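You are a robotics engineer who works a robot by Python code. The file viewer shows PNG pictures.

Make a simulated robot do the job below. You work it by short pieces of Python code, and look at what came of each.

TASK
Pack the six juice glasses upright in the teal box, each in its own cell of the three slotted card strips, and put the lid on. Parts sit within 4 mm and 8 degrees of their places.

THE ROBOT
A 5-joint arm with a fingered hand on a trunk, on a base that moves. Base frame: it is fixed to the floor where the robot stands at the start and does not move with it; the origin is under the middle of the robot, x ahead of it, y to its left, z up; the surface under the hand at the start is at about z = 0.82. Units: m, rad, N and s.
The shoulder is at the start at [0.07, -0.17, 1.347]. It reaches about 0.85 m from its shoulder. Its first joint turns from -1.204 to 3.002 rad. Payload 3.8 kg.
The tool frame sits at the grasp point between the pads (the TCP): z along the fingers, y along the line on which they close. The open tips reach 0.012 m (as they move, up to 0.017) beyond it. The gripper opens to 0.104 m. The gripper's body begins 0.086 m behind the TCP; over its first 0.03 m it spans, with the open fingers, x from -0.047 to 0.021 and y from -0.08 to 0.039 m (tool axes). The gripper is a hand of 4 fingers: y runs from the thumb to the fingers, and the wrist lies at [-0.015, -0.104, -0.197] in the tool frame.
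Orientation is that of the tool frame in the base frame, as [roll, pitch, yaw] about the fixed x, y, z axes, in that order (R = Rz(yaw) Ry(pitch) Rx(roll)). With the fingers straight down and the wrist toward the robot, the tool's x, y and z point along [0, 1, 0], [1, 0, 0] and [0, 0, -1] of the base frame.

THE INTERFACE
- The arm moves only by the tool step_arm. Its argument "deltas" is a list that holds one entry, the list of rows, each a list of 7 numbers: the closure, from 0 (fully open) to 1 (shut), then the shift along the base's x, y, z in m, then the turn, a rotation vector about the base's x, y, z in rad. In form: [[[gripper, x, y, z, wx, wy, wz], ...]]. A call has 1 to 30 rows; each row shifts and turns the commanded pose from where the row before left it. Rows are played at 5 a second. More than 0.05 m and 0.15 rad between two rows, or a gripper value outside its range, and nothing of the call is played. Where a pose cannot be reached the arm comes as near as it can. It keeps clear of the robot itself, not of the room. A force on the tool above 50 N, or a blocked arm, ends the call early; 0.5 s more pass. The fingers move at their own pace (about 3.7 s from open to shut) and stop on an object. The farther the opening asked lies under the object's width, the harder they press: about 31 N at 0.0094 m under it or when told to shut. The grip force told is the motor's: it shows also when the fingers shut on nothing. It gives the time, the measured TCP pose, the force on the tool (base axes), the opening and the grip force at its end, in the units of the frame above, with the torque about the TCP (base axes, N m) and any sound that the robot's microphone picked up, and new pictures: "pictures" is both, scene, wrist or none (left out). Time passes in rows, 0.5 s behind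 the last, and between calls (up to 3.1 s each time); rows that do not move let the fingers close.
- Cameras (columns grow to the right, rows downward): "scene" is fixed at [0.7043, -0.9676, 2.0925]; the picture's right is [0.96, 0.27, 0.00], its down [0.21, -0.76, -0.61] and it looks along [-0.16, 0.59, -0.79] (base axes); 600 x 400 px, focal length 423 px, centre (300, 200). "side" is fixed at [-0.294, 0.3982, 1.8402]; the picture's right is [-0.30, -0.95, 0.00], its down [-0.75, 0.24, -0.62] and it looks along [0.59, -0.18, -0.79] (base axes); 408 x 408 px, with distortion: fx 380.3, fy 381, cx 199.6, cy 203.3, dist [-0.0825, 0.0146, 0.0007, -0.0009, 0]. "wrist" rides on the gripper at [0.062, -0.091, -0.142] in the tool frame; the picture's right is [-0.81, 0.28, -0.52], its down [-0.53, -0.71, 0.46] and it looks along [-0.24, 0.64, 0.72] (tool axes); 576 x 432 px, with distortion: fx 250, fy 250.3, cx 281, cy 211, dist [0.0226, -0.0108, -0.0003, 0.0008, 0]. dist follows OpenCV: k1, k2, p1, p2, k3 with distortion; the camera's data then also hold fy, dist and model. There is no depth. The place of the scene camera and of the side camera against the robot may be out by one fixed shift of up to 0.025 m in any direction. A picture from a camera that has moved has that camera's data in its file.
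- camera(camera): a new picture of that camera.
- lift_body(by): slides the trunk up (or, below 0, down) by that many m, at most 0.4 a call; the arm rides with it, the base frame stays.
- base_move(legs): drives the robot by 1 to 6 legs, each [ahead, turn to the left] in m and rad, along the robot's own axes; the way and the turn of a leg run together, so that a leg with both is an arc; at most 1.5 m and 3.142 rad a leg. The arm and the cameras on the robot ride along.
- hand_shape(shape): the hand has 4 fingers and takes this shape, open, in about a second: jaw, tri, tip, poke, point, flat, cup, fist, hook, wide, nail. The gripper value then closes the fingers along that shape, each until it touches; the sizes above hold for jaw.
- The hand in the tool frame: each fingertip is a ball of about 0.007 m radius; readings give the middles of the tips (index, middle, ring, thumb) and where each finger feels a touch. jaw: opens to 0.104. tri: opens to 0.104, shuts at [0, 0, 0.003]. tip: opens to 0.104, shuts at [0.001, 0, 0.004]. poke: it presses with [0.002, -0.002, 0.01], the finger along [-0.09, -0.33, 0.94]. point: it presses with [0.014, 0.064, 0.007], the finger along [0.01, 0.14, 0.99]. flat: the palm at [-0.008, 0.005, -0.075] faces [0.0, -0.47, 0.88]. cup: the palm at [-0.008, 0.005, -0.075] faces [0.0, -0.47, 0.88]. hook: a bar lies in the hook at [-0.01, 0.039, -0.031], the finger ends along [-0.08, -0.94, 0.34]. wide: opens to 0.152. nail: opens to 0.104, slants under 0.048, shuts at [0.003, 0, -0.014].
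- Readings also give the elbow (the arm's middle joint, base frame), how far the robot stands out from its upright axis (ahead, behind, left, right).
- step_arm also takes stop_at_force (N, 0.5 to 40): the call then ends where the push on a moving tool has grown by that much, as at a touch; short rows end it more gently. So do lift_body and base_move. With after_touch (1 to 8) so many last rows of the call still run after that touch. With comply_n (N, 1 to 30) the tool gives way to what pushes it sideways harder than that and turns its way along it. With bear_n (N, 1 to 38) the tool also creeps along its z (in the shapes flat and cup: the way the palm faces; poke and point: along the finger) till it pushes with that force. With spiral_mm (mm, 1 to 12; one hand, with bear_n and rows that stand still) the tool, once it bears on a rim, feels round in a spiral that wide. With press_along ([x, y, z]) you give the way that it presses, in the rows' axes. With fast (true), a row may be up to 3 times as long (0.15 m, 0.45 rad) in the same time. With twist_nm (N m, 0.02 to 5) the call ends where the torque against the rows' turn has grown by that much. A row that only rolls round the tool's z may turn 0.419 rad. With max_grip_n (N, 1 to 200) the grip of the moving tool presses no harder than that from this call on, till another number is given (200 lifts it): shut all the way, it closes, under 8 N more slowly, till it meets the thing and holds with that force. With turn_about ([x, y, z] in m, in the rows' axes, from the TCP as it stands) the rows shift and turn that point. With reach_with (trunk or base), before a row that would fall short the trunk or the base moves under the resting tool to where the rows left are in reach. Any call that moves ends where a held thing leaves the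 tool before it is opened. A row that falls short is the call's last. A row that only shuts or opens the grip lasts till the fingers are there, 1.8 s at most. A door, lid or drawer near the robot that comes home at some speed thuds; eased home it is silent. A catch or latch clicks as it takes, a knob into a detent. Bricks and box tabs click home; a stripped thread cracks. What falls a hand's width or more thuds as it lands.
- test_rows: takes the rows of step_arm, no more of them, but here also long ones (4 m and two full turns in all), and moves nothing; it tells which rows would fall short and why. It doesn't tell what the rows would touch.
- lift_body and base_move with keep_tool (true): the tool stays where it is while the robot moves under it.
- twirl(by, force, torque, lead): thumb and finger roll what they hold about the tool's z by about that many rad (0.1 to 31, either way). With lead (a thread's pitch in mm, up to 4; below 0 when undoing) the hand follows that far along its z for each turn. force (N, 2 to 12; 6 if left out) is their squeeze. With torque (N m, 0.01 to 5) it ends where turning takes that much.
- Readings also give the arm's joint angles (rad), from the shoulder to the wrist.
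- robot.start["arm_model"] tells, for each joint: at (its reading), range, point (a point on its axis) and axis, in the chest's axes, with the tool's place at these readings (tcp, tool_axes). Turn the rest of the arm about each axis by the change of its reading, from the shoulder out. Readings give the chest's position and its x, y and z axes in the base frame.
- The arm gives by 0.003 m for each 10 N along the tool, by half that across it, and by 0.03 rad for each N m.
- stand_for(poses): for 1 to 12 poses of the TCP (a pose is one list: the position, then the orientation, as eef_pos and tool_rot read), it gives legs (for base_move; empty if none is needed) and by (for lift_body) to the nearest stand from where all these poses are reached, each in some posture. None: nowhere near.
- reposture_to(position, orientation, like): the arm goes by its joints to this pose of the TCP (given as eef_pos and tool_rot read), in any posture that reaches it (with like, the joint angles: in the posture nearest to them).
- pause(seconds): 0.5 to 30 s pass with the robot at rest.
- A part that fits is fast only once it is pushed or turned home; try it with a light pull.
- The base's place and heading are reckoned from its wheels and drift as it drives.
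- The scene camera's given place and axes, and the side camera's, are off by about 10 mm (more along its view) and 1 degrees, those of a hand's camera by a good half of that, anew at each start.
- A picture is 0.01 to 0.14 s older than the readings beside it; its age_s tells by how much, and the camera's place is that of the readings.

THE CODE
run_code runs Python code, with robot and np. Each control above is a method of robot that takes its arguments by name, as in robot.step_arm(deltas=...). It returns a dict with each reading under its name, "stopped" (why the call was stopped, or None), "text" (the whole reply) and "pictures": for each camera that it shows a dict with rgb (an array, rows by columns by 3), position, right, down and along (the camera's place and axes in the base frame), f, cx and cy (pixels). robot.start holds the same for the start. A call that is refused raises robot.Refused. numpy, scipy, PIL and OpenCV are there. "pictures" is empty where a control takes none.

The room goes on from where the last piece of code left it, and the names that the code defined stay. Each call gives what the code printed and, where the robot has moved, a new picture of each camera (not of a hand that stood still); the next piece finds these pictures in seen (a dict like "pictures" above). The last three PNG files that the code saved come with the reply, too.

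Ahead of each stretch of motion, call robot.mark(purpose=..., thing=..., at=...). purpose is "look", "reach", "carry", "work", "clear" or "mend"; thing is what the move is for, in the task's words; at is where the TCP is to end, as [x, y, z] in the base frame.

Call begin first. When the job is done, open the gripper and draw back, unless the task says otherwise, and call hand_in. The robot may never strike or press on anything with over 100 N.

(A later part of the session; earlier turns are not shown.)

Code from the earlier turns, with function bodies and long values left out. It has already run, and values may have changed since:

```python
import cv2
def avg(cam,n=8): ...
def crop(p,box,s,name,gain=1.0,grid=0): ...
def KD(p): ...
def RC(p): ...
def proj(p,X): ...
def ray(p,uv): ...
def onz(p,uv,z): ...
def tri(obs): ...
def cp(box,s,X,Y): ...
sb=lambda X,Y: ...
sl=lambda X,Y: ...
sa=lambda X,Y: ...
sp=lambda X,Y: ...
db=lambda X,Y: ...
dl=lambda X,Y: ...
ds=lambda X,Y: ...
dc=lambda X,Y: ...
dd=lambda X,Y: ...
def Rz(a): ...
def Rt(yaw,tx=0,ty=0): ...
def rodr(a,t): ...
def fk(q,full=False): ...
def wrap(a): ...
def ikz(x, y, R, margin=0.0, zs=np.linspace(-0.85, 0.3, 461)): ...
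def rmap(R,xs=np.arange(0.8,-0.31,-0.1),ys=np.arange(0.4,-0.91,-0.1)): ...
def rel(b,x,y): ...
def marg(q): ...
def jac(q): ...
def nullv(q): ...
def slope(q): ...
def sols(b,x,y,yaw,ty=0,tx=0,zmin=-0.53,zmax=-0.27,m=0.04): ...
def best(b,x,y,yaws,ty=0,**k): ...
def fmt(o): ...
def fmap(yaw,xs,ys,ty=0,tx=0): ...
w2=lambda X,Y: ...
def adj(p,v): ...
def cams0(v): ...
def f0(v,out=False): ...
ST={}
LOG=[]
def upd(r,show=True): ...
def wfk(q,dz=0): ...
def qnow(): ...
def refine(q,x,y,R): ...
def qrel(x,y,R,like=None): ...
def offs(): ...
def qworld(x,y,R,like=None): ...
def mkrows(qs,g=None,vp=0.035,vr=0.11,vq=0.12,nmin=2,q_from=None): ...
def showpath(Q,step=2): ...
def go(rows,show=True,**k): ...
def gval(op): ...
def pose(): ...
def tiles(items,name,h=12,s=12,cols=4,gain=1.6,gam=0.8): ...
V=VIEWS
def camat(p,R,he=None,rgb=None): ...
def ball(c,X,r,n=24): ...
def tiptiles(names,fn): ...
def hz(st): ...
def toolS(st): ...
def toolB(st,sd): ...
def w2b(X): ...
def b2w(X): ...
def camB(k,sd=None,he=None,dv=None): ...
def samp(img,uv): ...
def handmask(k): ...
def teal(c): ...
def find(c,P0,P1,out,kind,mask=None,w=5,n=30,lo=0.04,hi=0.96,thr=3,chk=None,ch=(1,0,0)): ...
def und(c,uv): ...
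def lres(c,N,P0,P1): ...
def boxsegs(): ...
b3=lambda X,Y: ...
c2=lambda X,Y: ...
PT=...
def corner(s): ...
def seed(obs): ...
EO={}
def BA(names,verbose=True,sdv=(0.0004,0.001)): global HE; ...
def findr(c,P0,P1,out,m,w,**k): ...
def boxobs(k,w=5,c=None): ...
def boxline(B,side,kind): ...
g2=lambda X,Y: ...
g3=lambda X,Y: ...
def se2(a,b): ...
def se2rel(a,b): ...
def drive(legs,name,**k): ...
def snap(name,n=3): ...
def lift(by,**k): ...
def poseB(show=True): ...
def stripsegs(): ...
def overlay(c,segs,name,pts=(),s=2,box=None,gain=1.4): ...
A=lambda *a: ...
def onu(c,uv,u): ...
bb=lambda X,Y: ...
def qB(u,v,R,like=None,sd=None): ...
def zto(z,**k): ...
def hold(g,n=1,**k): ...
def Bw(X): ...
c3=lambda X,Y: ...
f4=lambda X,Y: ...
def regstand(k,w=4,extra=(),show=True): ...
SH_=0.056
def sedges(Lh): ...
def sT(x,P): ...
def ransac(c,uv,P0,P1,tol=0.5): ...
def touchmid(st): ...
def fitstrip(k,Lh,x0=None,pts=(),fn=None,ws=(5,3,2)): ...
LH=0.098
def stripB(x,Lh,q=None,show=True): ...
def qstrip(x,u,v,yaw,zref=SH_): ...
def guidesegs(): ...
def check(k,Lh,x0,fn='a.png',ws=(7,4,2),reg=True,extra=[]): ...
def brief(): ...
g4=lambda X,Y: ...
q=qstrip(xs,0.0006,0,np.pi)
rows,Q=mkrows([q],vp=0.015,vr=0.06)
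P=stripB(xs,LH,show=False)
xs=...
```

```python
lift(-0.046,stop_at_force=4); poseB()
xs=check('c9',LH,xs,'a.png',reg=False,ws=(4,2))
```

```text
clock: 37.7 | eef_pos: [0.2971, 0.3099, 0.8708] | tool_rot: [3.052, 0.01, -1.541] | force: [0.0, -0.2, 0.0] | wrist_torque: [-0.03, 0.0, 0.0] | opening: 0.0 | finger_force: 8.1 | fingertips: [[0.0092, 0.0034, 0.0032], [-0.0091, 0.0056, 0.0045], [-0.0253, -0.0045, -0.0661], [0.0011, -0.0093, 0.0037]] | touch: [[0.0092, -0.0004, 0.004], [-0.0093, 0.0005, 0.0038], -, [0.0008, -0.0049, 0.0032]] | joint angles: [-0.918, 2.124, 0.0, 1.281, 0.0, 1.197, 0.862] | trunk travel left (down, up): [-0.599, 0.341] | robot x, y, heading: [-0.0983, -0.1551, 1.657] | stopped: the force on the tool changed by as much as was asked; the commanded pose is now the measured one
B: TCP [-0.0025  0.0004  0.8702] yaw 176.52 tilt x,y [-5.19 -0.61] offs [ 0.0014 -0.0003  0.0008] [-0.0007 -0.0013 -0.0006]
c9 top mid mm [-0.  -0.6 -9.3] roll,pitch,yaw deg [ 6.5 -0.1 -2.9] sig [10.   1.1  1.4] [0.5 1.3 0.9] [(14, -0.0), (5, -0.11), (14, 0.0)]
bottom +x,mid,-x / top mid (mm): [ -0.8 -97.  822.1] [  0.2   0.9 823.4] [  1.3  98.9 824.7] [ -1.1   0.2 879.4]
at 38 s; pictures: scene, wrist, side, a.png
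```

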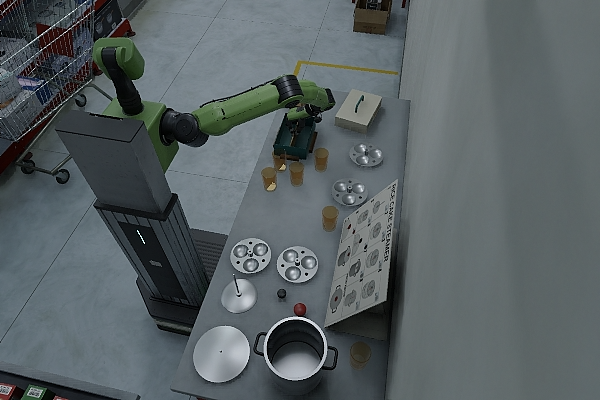

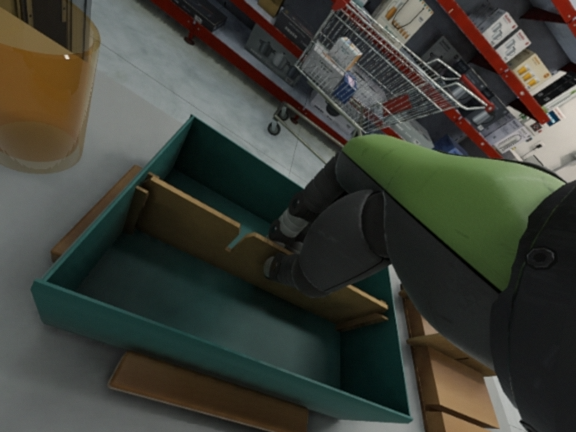

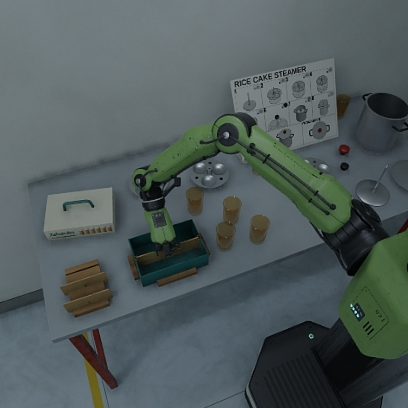

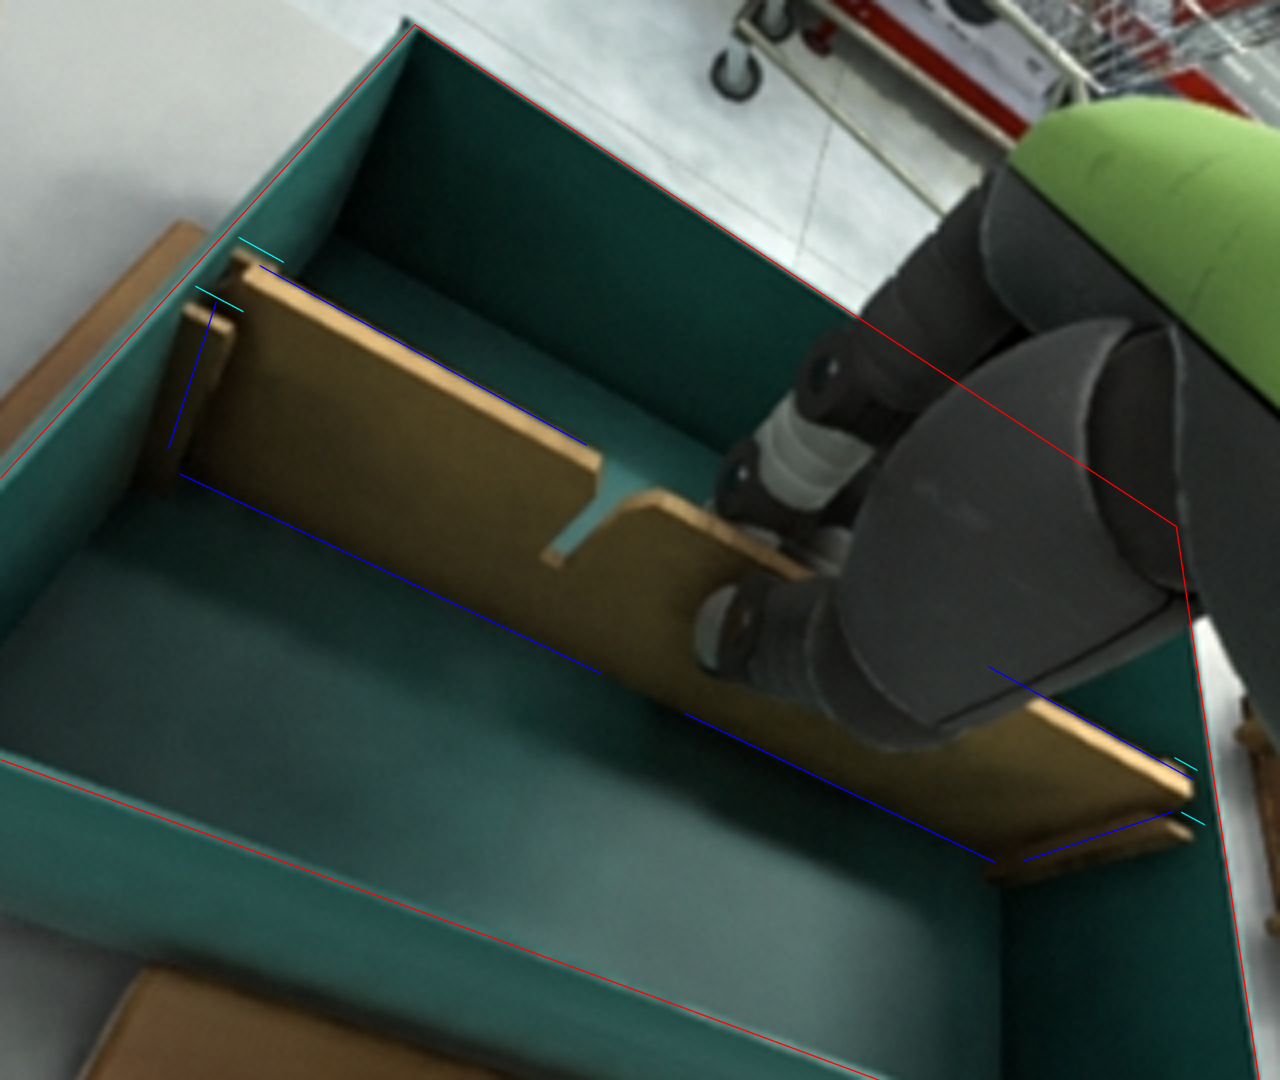

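```python
robot.mark(purpose='clear',thing='long slotted card strip',at=Bw([-0.002,0,0.935]))
hold(gval(0.03),1,show=False); brief()
zto(0.935); snap('c10')
robot.mark(purpose='reach',thing='first short slotted card strip',at=Bw([-0.015,0.256,0.873]))
drive([[0.266,0.0]],'d'); poseB(); snap('d1')
LSEG=[(A(0,-0.095,0.8795),A(0,0.095,0.8795),(0,0,255))]
STR={'S1':(-0.015,0.256,0.063),'S2':(-0.0705,0.256,0.063)}; ZS_=0.8795
overlay(camB('c10'),boxsegs()+LSEG,'a.png',s=3,box=(50,100,440,432),gain=1.7)
overlay(camB('d1'),boxsegs()+stripsegs(),'b.png',s=3,box=(0,50,400,380),gain=1.7)
```

```text
t 39.3 op 0.0281 F 0.0 force [0.2, 0.1, 0.1] tips [0.0081, 0.0216, 0.0054] [-0.0088, 0.0218, 0.0041] [0.0001, -0.023, 0.0028] None
clock: 40.7 | eef_pos: [0.2969, 0.3092, 0.9326] | tool_rot: [3.05, 0.01, -1.543] | force: [0.4, 0.3, 0.2] | wrist_torque: [-0.01, -0.02, 0.0] | opening: 0.0281 | finger_force: 0.1 | fingertips: [[0.0081, 0.0216, 0.0054], [-0.0088, 0.0218, 0.0041], [-0.0254, -0.0075, -0.0552], [0.0001, -0.023, 0.0028]] | joint angles: [-0.92, 2.122, 0.0, 1.283, 0.0, 1.194, 0.86] | trunk travel left (down, up): [-0.664, 0.276] | robot x, y, heading: [-0.0983, -0.1551, 1.657]
clock: 42.6 | eef_pos: [0.278, 0.5647, 0.9337] | tool_rot: [3.052, 0.013, -1.548] | force: [-0.2, -0.4, -0.5] | wrist_torque: [0.0, 0.02, -0.02] | opening: 0.0281 | finger_force: 0.1 | fingertips: [[0.0081, 0.0216, 0.0054], [-0.0088, 0.0218, 0.0041], [-0.0254, -0.0075, -0.0552], [0.0001, -0.023, 0.0028]] | joint angles: [-0.92, 2.124, 0.0, 1.283, 0.0, 1.194, 0.862] | trunk travel left (down, up): [-0.664, 0.276] | robot x, y, heading: [-0.115, 0.1049, 1.652]
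odo [ 0.2605 -0.0057 -0.005 ] stand [-0.4265 -0.1658  1.5601]
B: TCP [0.0065 0.2582 0.9341] yaw 176.20 tilt x,y [-5.15 -0.53] offs [ 0.0005 -0.0002 -0.0005] [ 0.0022 -0.0005  0.0002]
at 43 s; pictures: scene, wrist, side, a.png, b.png
```

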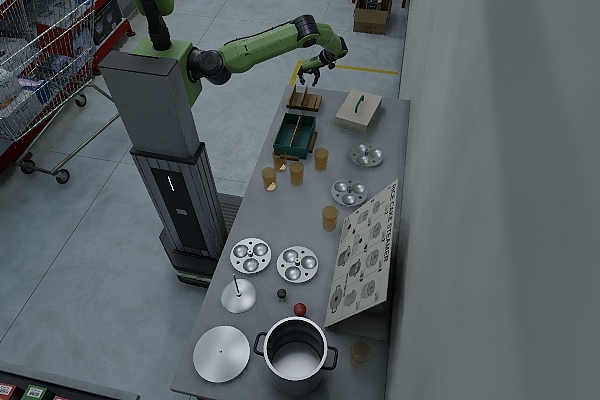

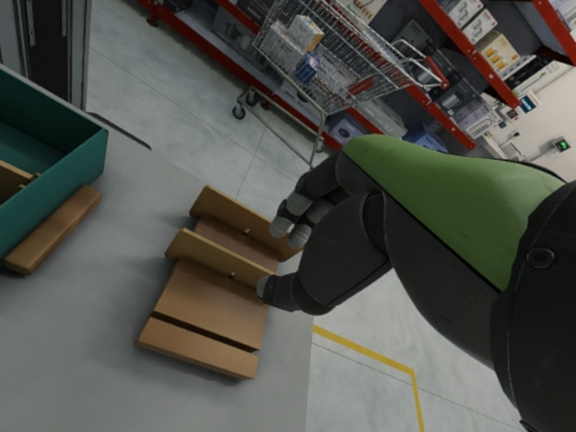

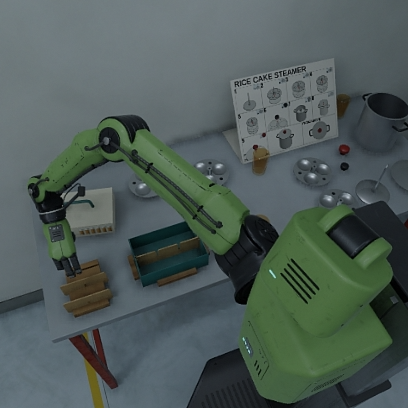

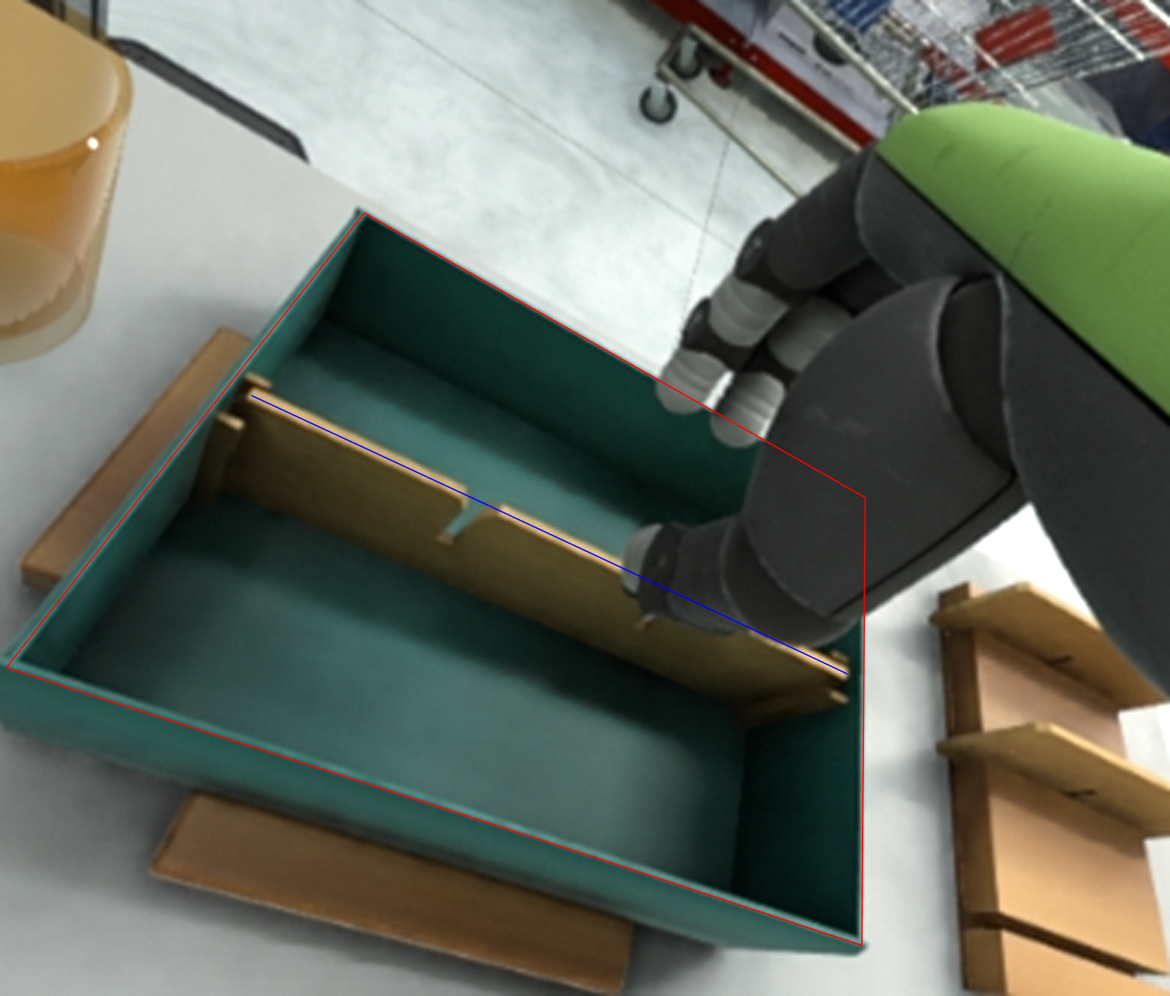

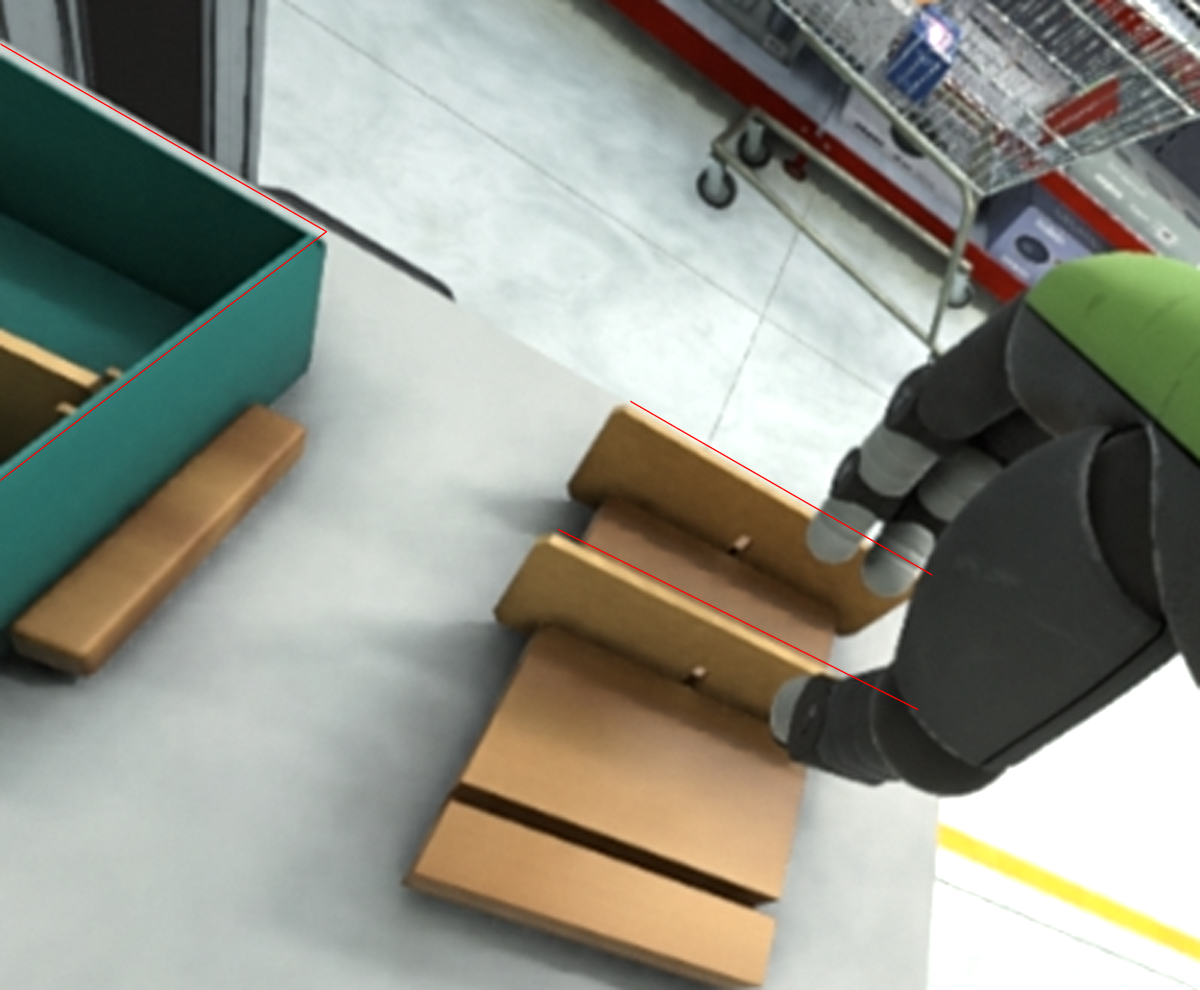

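```python
LM={n:tri([(camB(v),uv) for v,uv in o.items()])[0] for n,o in PT.items()}
print({k:LM[k] for k in('S1n','S1f','S2n','S2f')})
d3=lambda X,Y:cp((0,50),3,X,Y)
ex=[(LM['S1n'],d3(552,538)),(LM['S2n'],d3(623,408)),(LM['rk2'],d3(414,872)),(LM['rk3'],d3(761,985)),(LM['wh1'],d3(717,188))]
regstand('d1',5,ex); print([(proj(camB('d1'),X)[0]-uv).round(1) for X,uv in ex]); poseB()
LS=0.065
q=qB(-0.0165,0.2555,Rt(np.pi)); rows,Q=mkrows([q],vp=0.02,vr=0.08); showpath(Q,1)
go(rows,False); poseB(); zto(0.8725); poseB(); snap('d2'); x=fitstrip('d2',LS,fn='a.png')
```

```text
{'S1n': array([-0.0153,  0.1929,  0.8798]), 'S1f': array([-0.0138,  0.3139,  0.8821]), 'S2n': array([-0.0704,  0.193 ,  0.8796]), 'S2f': array([-0.0711,  0.3196,  0.8767])}
stand d [-0.4304 -0.1646  1.5587] [((-1, 0), 'sil', 11, np.float64(-0.03)), ((0, 1), 'ridge', 21, np.float64(0.02))]
[array([-0.4, -0.8]), array([ 0.4, -0.5]), array([-0.3, -0.2]), array([1.6, 0.6]), array([0., 0.])]
B: TCP [0.0032 0.2588 0.9341] yaw 176.12 tilt x,y [-5.15 -0.53] offs [ 0.0005 -0.0002 -0.0005] [ 0.0022 -0.0005  0.0002]
[0.278 0.565 0.934] tilt 5.2 yaw -178.6 m 0.23
[0.274 0.565 0.927] tilt 4.3 yaw -178.1 m 0.22
[0.268 0.563 0.914] tilt 2.6 yaw -176.8 m 0.19
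[0.261 0.561 0.9  ] tilt 0.9 yaw -175.5 m 0.16
[0.258 0.56  0.893] tilt 0.1 yaw -174.8 m 0.15
[0.258 0.56  0.893] tilt 0.1 yaw -174.8 m 0.15
B: TCP [-0.0156  0.256   0.8932] yaw -179.81 tilt x,y [ 0.01 -0.15] offs [ 0.0004 -0.0001 -0.0007] [ 0.0017 -0.0005  0.0007]
clock: 44.8 | eef_pos: [0.2586, 0.5617, 0.8733] | tool_rot: [3.14, 0.005, -1.476] | force: [-0.4, -0.5, -0.2] | wrist_torque: [-0.02, 0.03, -0.01] | opening: 0.0281 | finger_force: 0.0 | fingertips: [[0.0081, 0.0216, 0.0054], [-0.0088, 0.0218, 0.0041], [-0.0254, -0.0075, -0.0552], [0.0001, -0.023, 0.0028]] | joint angles: [-1.004, 2.196, 0.0, 1.37, 0.0, 1.038, 0.805] | trunk travel left (down, up): [-0.644, 0.296] | robot x, y, heading: [-0.115, 0.1049, 1.654]
B: TCP [-0.0157  0.256   0.8737] yaw -179.88 tilt x,y [-0.03 -0.1 ] offs [-0.0002 -0.0008  0.0007] [0.003  0.0014 0.001 ]
d2 top mid mm [ 1.6 -2.5 -8.9] roll,pitch,yaw deg [-10.4   0.5  -0.1] sig [0.3 1.4 2.2] [0.4 0.5 0.6] [(12, -0.0), (9, 0.01), (14, -0.0)]
at 45 s; pictures: scene, wrist, side, a.png
```

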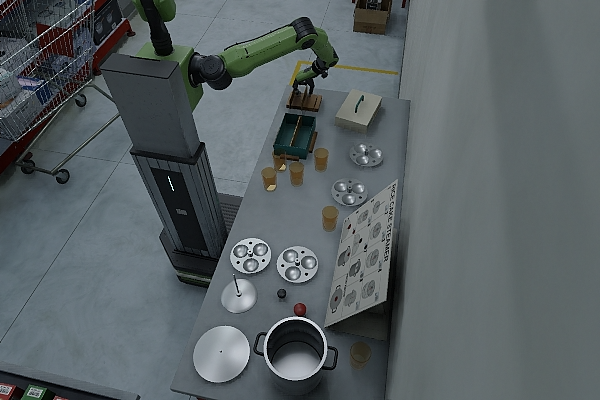

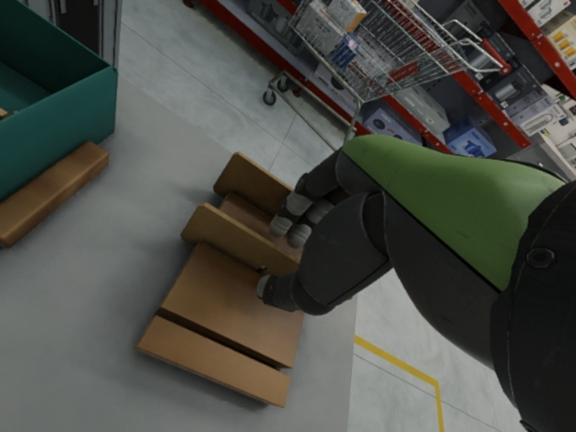

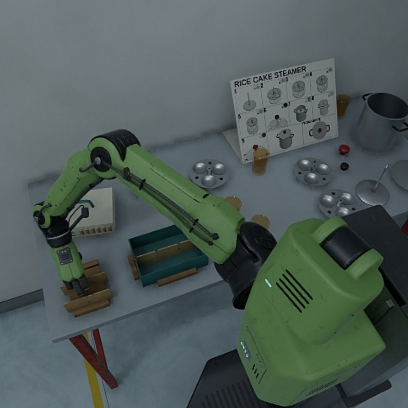

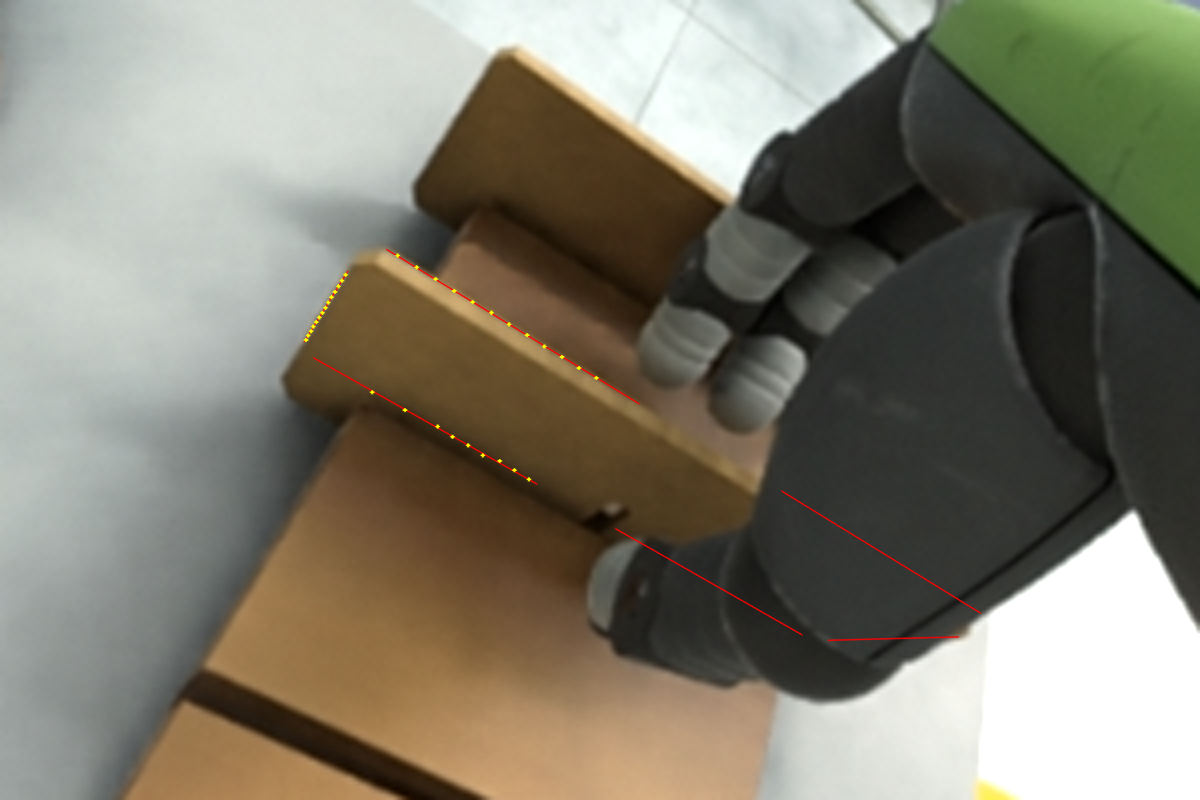

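```python
hold(1.0,1,max_grip_n=8); snap('d3')
if ST['finger_force']>5:
    robot.mark(purpose='carry',thing='first short slotted card strip',at=Bw([0,0.033,0.871]))
    lift(0.022,stop_at_force=6)
    if not ST['stopped']: lift(0.145)
    poseB(); snap('d4'); xs=fitstrip('d4',LS,fn='a.png',ws=(7,4,2))
    overlay(camB('d4'),[],'b.png',s=6,box=(160,185,370,335),gain=1.8)
```

```text
clock: 46.5 | eef_pos: [0.2586, 0.5613, 0.8728] | tool_rot: [3.14, 0.004, -1.476] | force: [0.0, 0.3, 0.8] | mean force: [-0.25, -0.07, 0.05] | wrist_torque: [0.0, -0.02, -0.03] | opening: 0.0 | finger_force: 8.2 | fingertips: [[0.0097, 0.0032, 0.0033], [-0.0087, 0.0041, 0.0033], [-0.0249, -0.0067, -0.059], [0.0007, -0.0097, 0.0031]] | touch: [[0.0095, -0.0026, 0.0036], [-0.0093, -0.0018, 0.0042], -, [-0.0004, -0.0051, 0.0029]] | joint angles: [-1.004, 2.196, 0.0, 1.372, 0.0, 1.037, 0.805] | joints allow a turn about the tool's z of: [0.0, -0.175] | trunk travel left (down, up): [-0.644, 0.296] | robot x, y, heading: [-0.115, 0.1048, 1.654]
clock: 48.5 | eef_pos: [0.2603, 0.5615, 0.8935] | tool_rot: [3.136, 0.002, -1.478] | force: [-0.7, -0.3, 0.3] | wrist_torque: [0.02, -0.03, -0.05] | opening: 0.0 | finger_force: 7.8 | fingertips: [[0.0097, 0.0032, 0.0033], [-0.0089, 0.0037, 0.0027], [-0.0253, -0.0041, -0.0647], [0.0007, -0.0097, 0.0031]] | touch: [[0.0087, -0.002, 0.0037], [-0.0091, -0.0019, 0.0041], -, [-0.0001, -0.005, 0.0034]] | joint angles: [-1.004, 2.192, 0.0, 1.37, 0.0, 1.04, 0.803] | trunk travel left (down, up): [-0.666, 0.274] | robot x, y, heading: [-0.115, 0.1049, 1.654]
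clock: 50.8 | eef_pos: [0.2589, 0.5611, 1.0383] | tool_rot: [-3.141, 0.002, -1.476] | force: [0.2, -0.2, -0.7] | wrist_torque: [0.0, -0.01, -0.02] | opening: 0.0 | finger_force: 8.2 | fingertips: [[0.0092, 0.002, 0.0041], [-0.0089, 0.0049, 0.0042], [-0.0253, -0.0041, -0.0647], [0.0007, -0.0097, 0.0031]] | touch: [[0.0076, -0.0029, 0.0041], [-0.0102, -0.0001, 0.0037], -, [0.0008, -0.0049, 0.003]] | joint angles: [-1.007, 2.194, 0.0, 1.374, 0.0, 1.033, 0.803] | trunk travel left (down, up): [-0.811, 0.129] | robot x, y, heading: [-0.115, 0.1049, 1.654]
B: TCP [-0.0162  0.2546  1.0386] yaw -179.91 tilt x,y [-0.05 -0.03] offs [-0.0001 -0.0006  0.0002] [ 0.0017 -0.0018  0.0015]
d4 top mid mm [ 0.6 -8.3 -8. ] roll,pitch,yaw deg [-25.5  -1.1  -7.2] sig [0.2 3.4 6. ] [5.5 0.5 0.6] [(11, -0.0), (13, -0.0)]
at 51 s; pictures: scene, wrist, side, a.png, b.png
```

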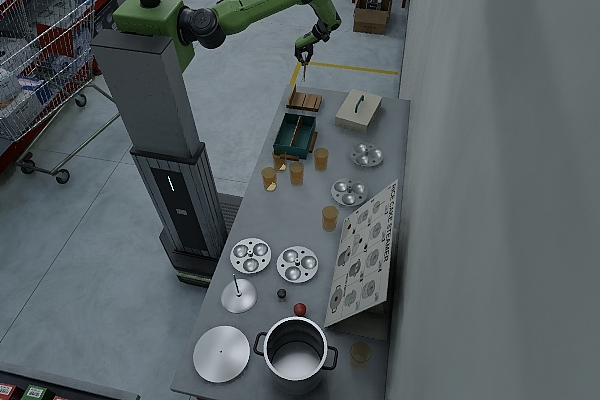

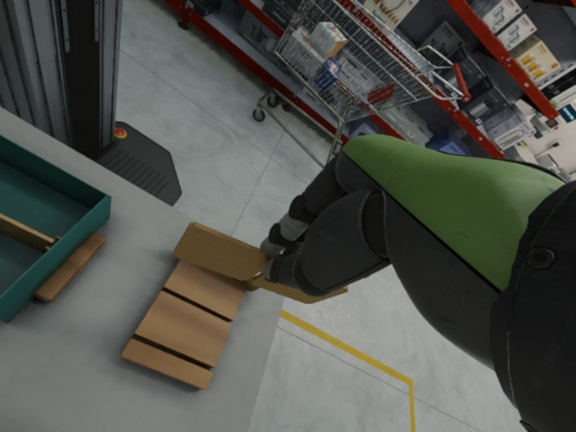

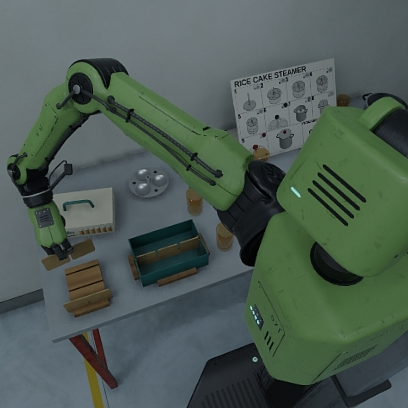

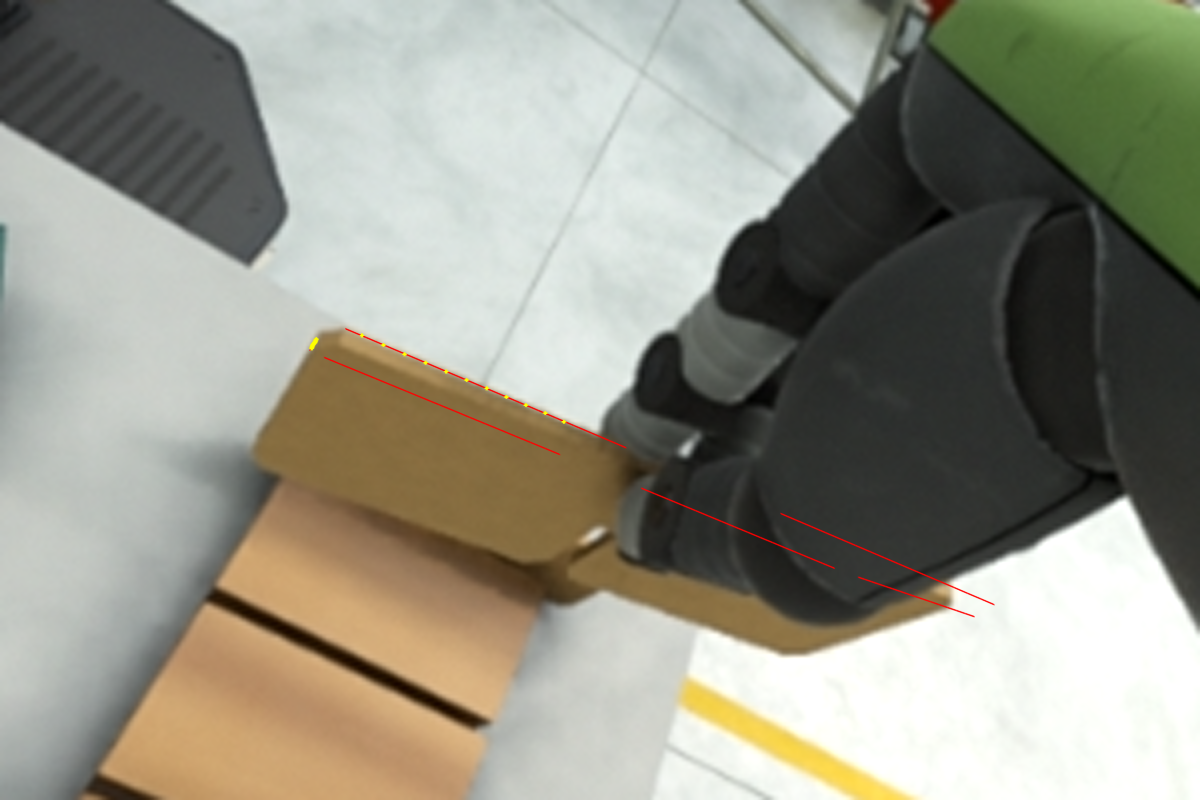

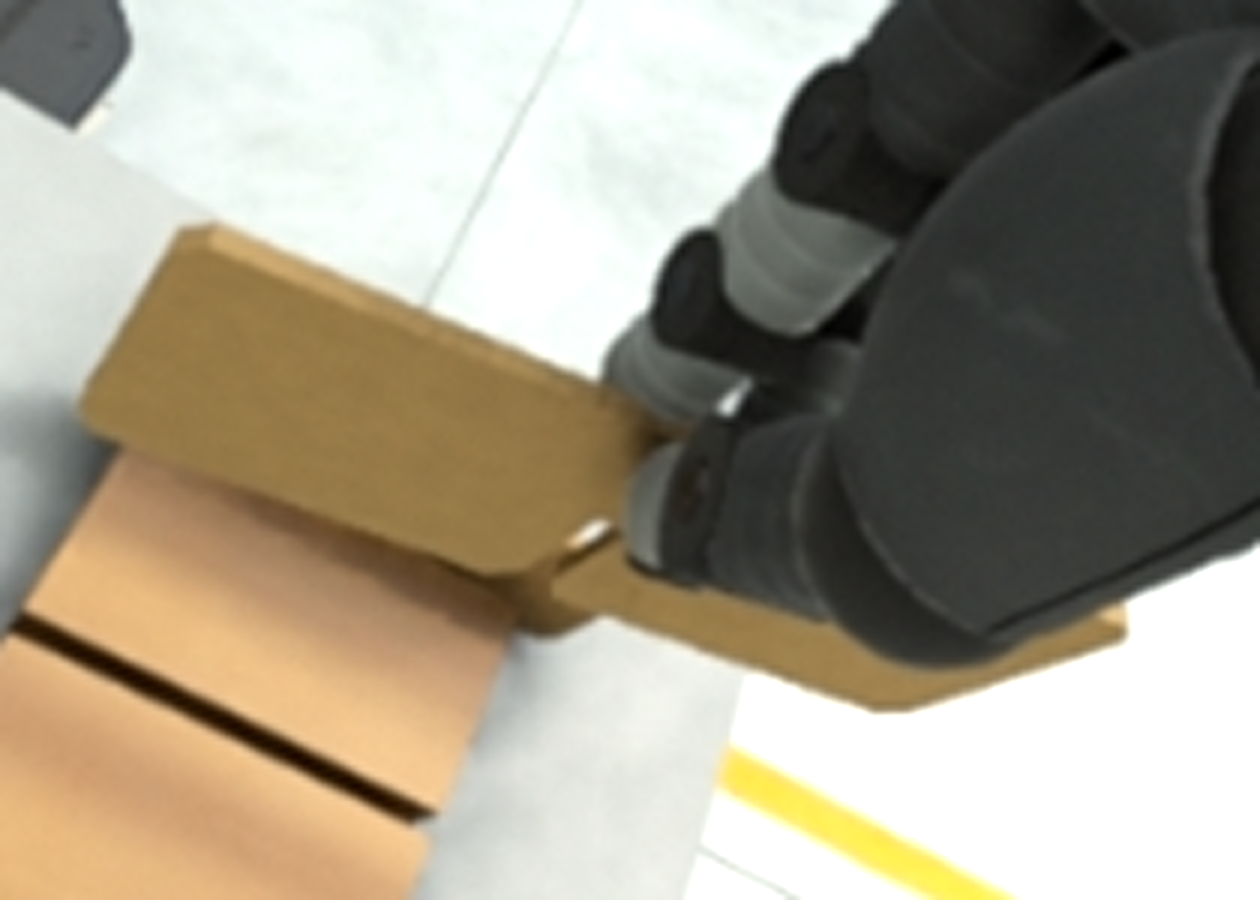

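```python
e6=lambda X,Y:cp((160,185),6,X,Y)
def spts(tn,bn,tf,bf): return [(A(LS-.003,-.0015,0),tn),(A(LS,-.0015,SH_-.005),bn),(A(-LS+.003,-.0015,0),tf),(A(-LS,-.0015,SH_-.005),bf)]
xs=fitstrip('d4',LS,pts=spts(e6(208,247),e6(78,407),e6(1127,637),e6(905,711)),fn='a.png',ws=(3,2))
```

```text
d4 top mid mm [ 0.7 -3.1  1.1] roll,pitch,yaw deg [ 0.7 -0.6 -7.6] sig [0.3 1.  1.9] [0.4 0.6 0.5] [(12, -0.0), (13, -0.01), (14, -0.0)]
at 51 s; pictures: a.png
```

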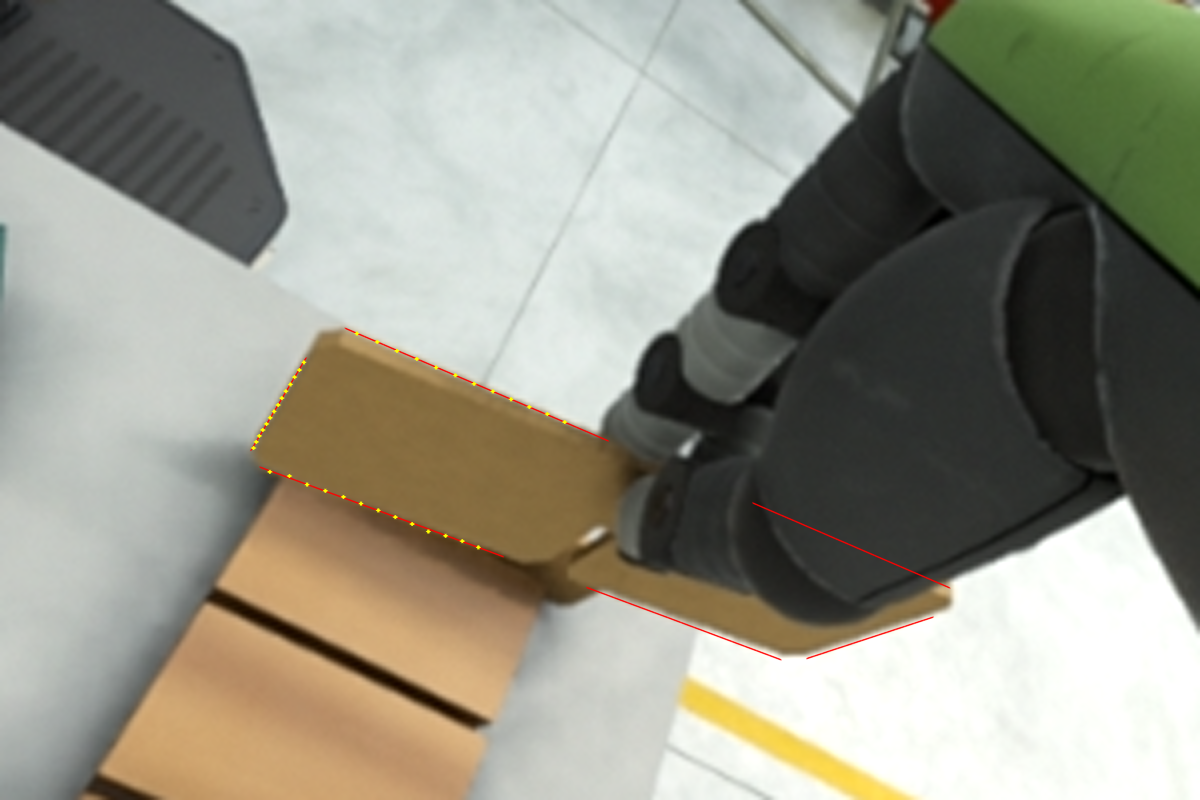

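```python
_hm=handmask
def handmask(k):
    if V[k]['st']['opening']>0.012: return _hm(k)
    m=np.zeros((432,576),np.uint8)
    cv2.fillPoly(m,[np.array([(336,150),(350,133),(380,131),(440,146),(520,158),(576,178),(576,432),(515,432),(490,372),(440,342),(392,266),(365,278),(328,295),(318,297),(305,294),(296,289),(275,284),(263,280),(262,265),(258,246),(268,223),(290,197),(305,185)],np.int32)],1)
    for poly in V[k].get('occ',[]): cv2.fillPoly(m,[np.array(poly,np.int32)],1)
    return cv2.dilate(m,np.ones((5,5),np.uint8))
xs=fitstrip('d4',LS,pts=spts(e6(208,247),e6(78,407),e6(1127,637),e6(905,711)),fn='a.png',ws=(3,2,2))
overlay(camB('d3'),[],'b.png',s=6,box=(160,185,370,335),gain=1.8)
print([ (l['clock'],l.get('touch')) for l in LOG[-3:]])
```

```text
d4 top mid mm [ 0.8 -3.1  0.3] roll,pitch,yaw deg [ 0.5 -0.6 -8.3] sig [0.2 0.4 0.8] [0.2 0.4 0.2] [(13, -0.01), (13, -0.09), (13, -0.07), (14, -0.0), (6, -0.01)]
[(46.5, [[0.0095, -0.0026, 0.0036], [-0.0093, -0.0018, 0.0042], None, [-0.0004, -0.0051, 0.0029]]), (48.5, [[0.0087, -0.002, 0.0037], [-0.0091, -0.0019, 0.0041], None, [-0.0001, -0.005, 0.0034]]), (50.8, [[0.0076, -0.0029, 0.0041], [-0.0102, -0.0001, 0.0037], None, [0.0008, -0.0049, 0.003]])]
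at 51 s; pictures: a.png, b.png
```

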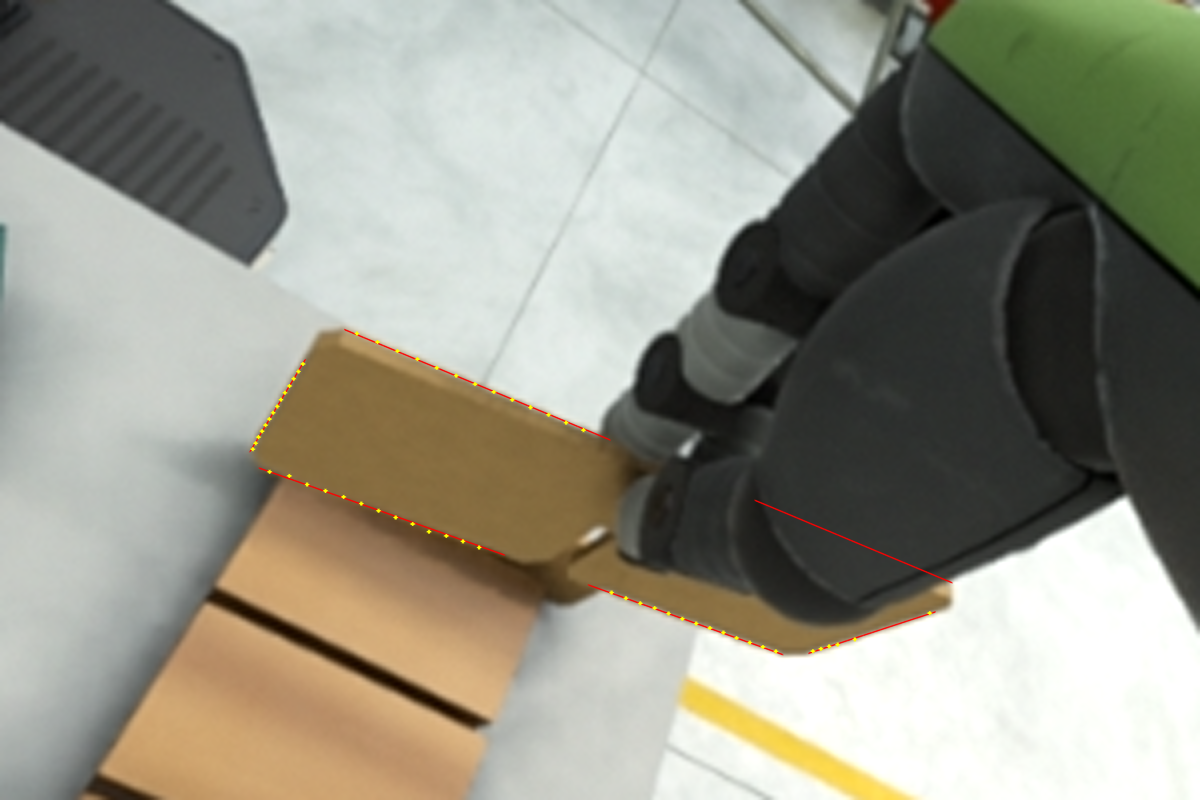

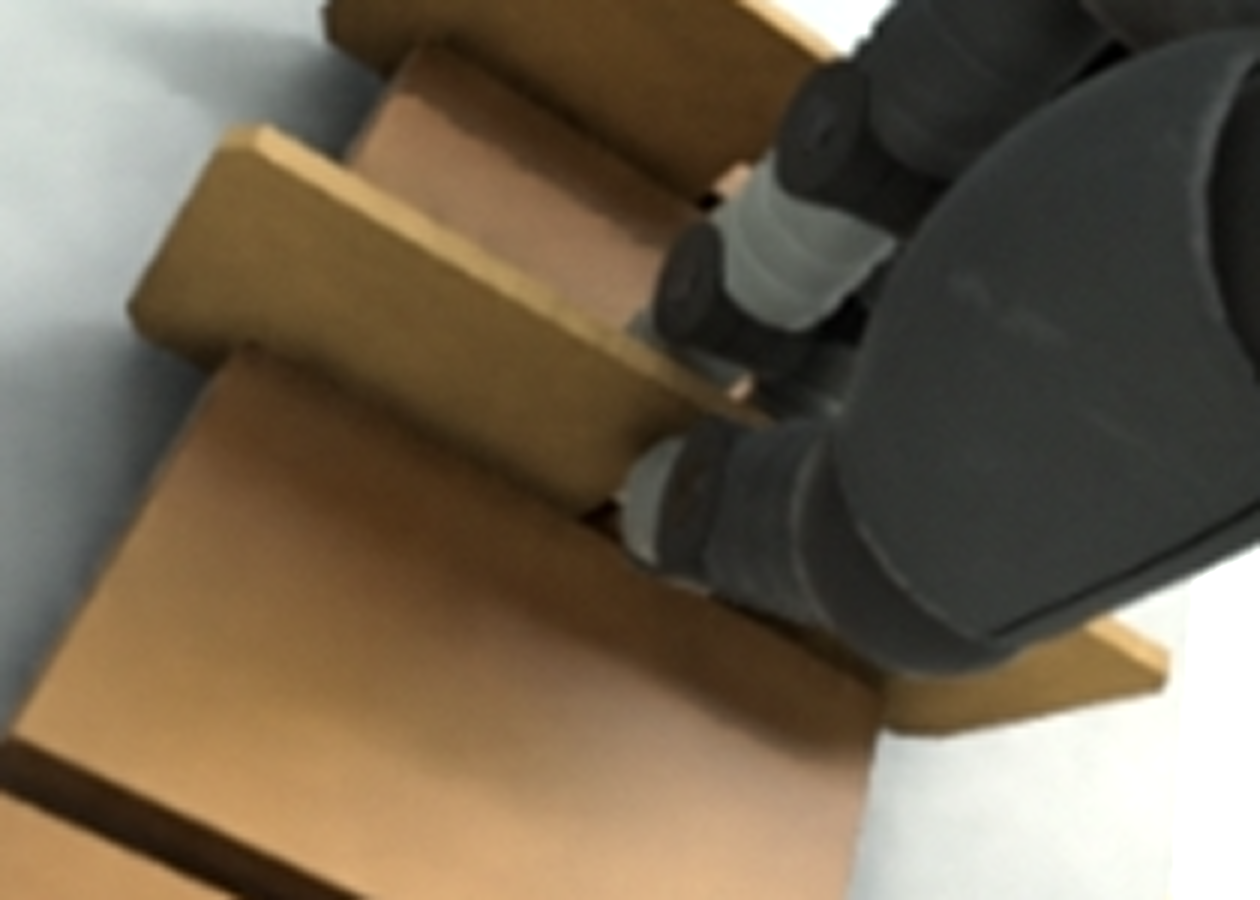

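```python
hold(1.0,1,max_grip_n=16,show=False); brief(); snap('d5',2); xs=fitstrip('d5',LS,xs,ws=(6,3,2),fn='a.png')
```

```text
t 51.4 op 0.0 F 16.2 force [0.0, 0.0, 0.1] tips [0.0092, 0.002, 0.0041] [-0.0089, 0.0049, 0.0042] [0.0, -0.009, 0.003] None
d5 top mid mm [ 1.1 -2.4  0.5] roll,pitch,yaw deg [ 2.5 -0.1 -8. ] sig [0.2 0.5 0.9] [0.3 0.5 0.2] [(13, -0.0), (13, -0.05), (14, -0.03), (14, -0.01), (6, 0.01)]
at 51 s; pictures: scene, wrist, side, a.png
```

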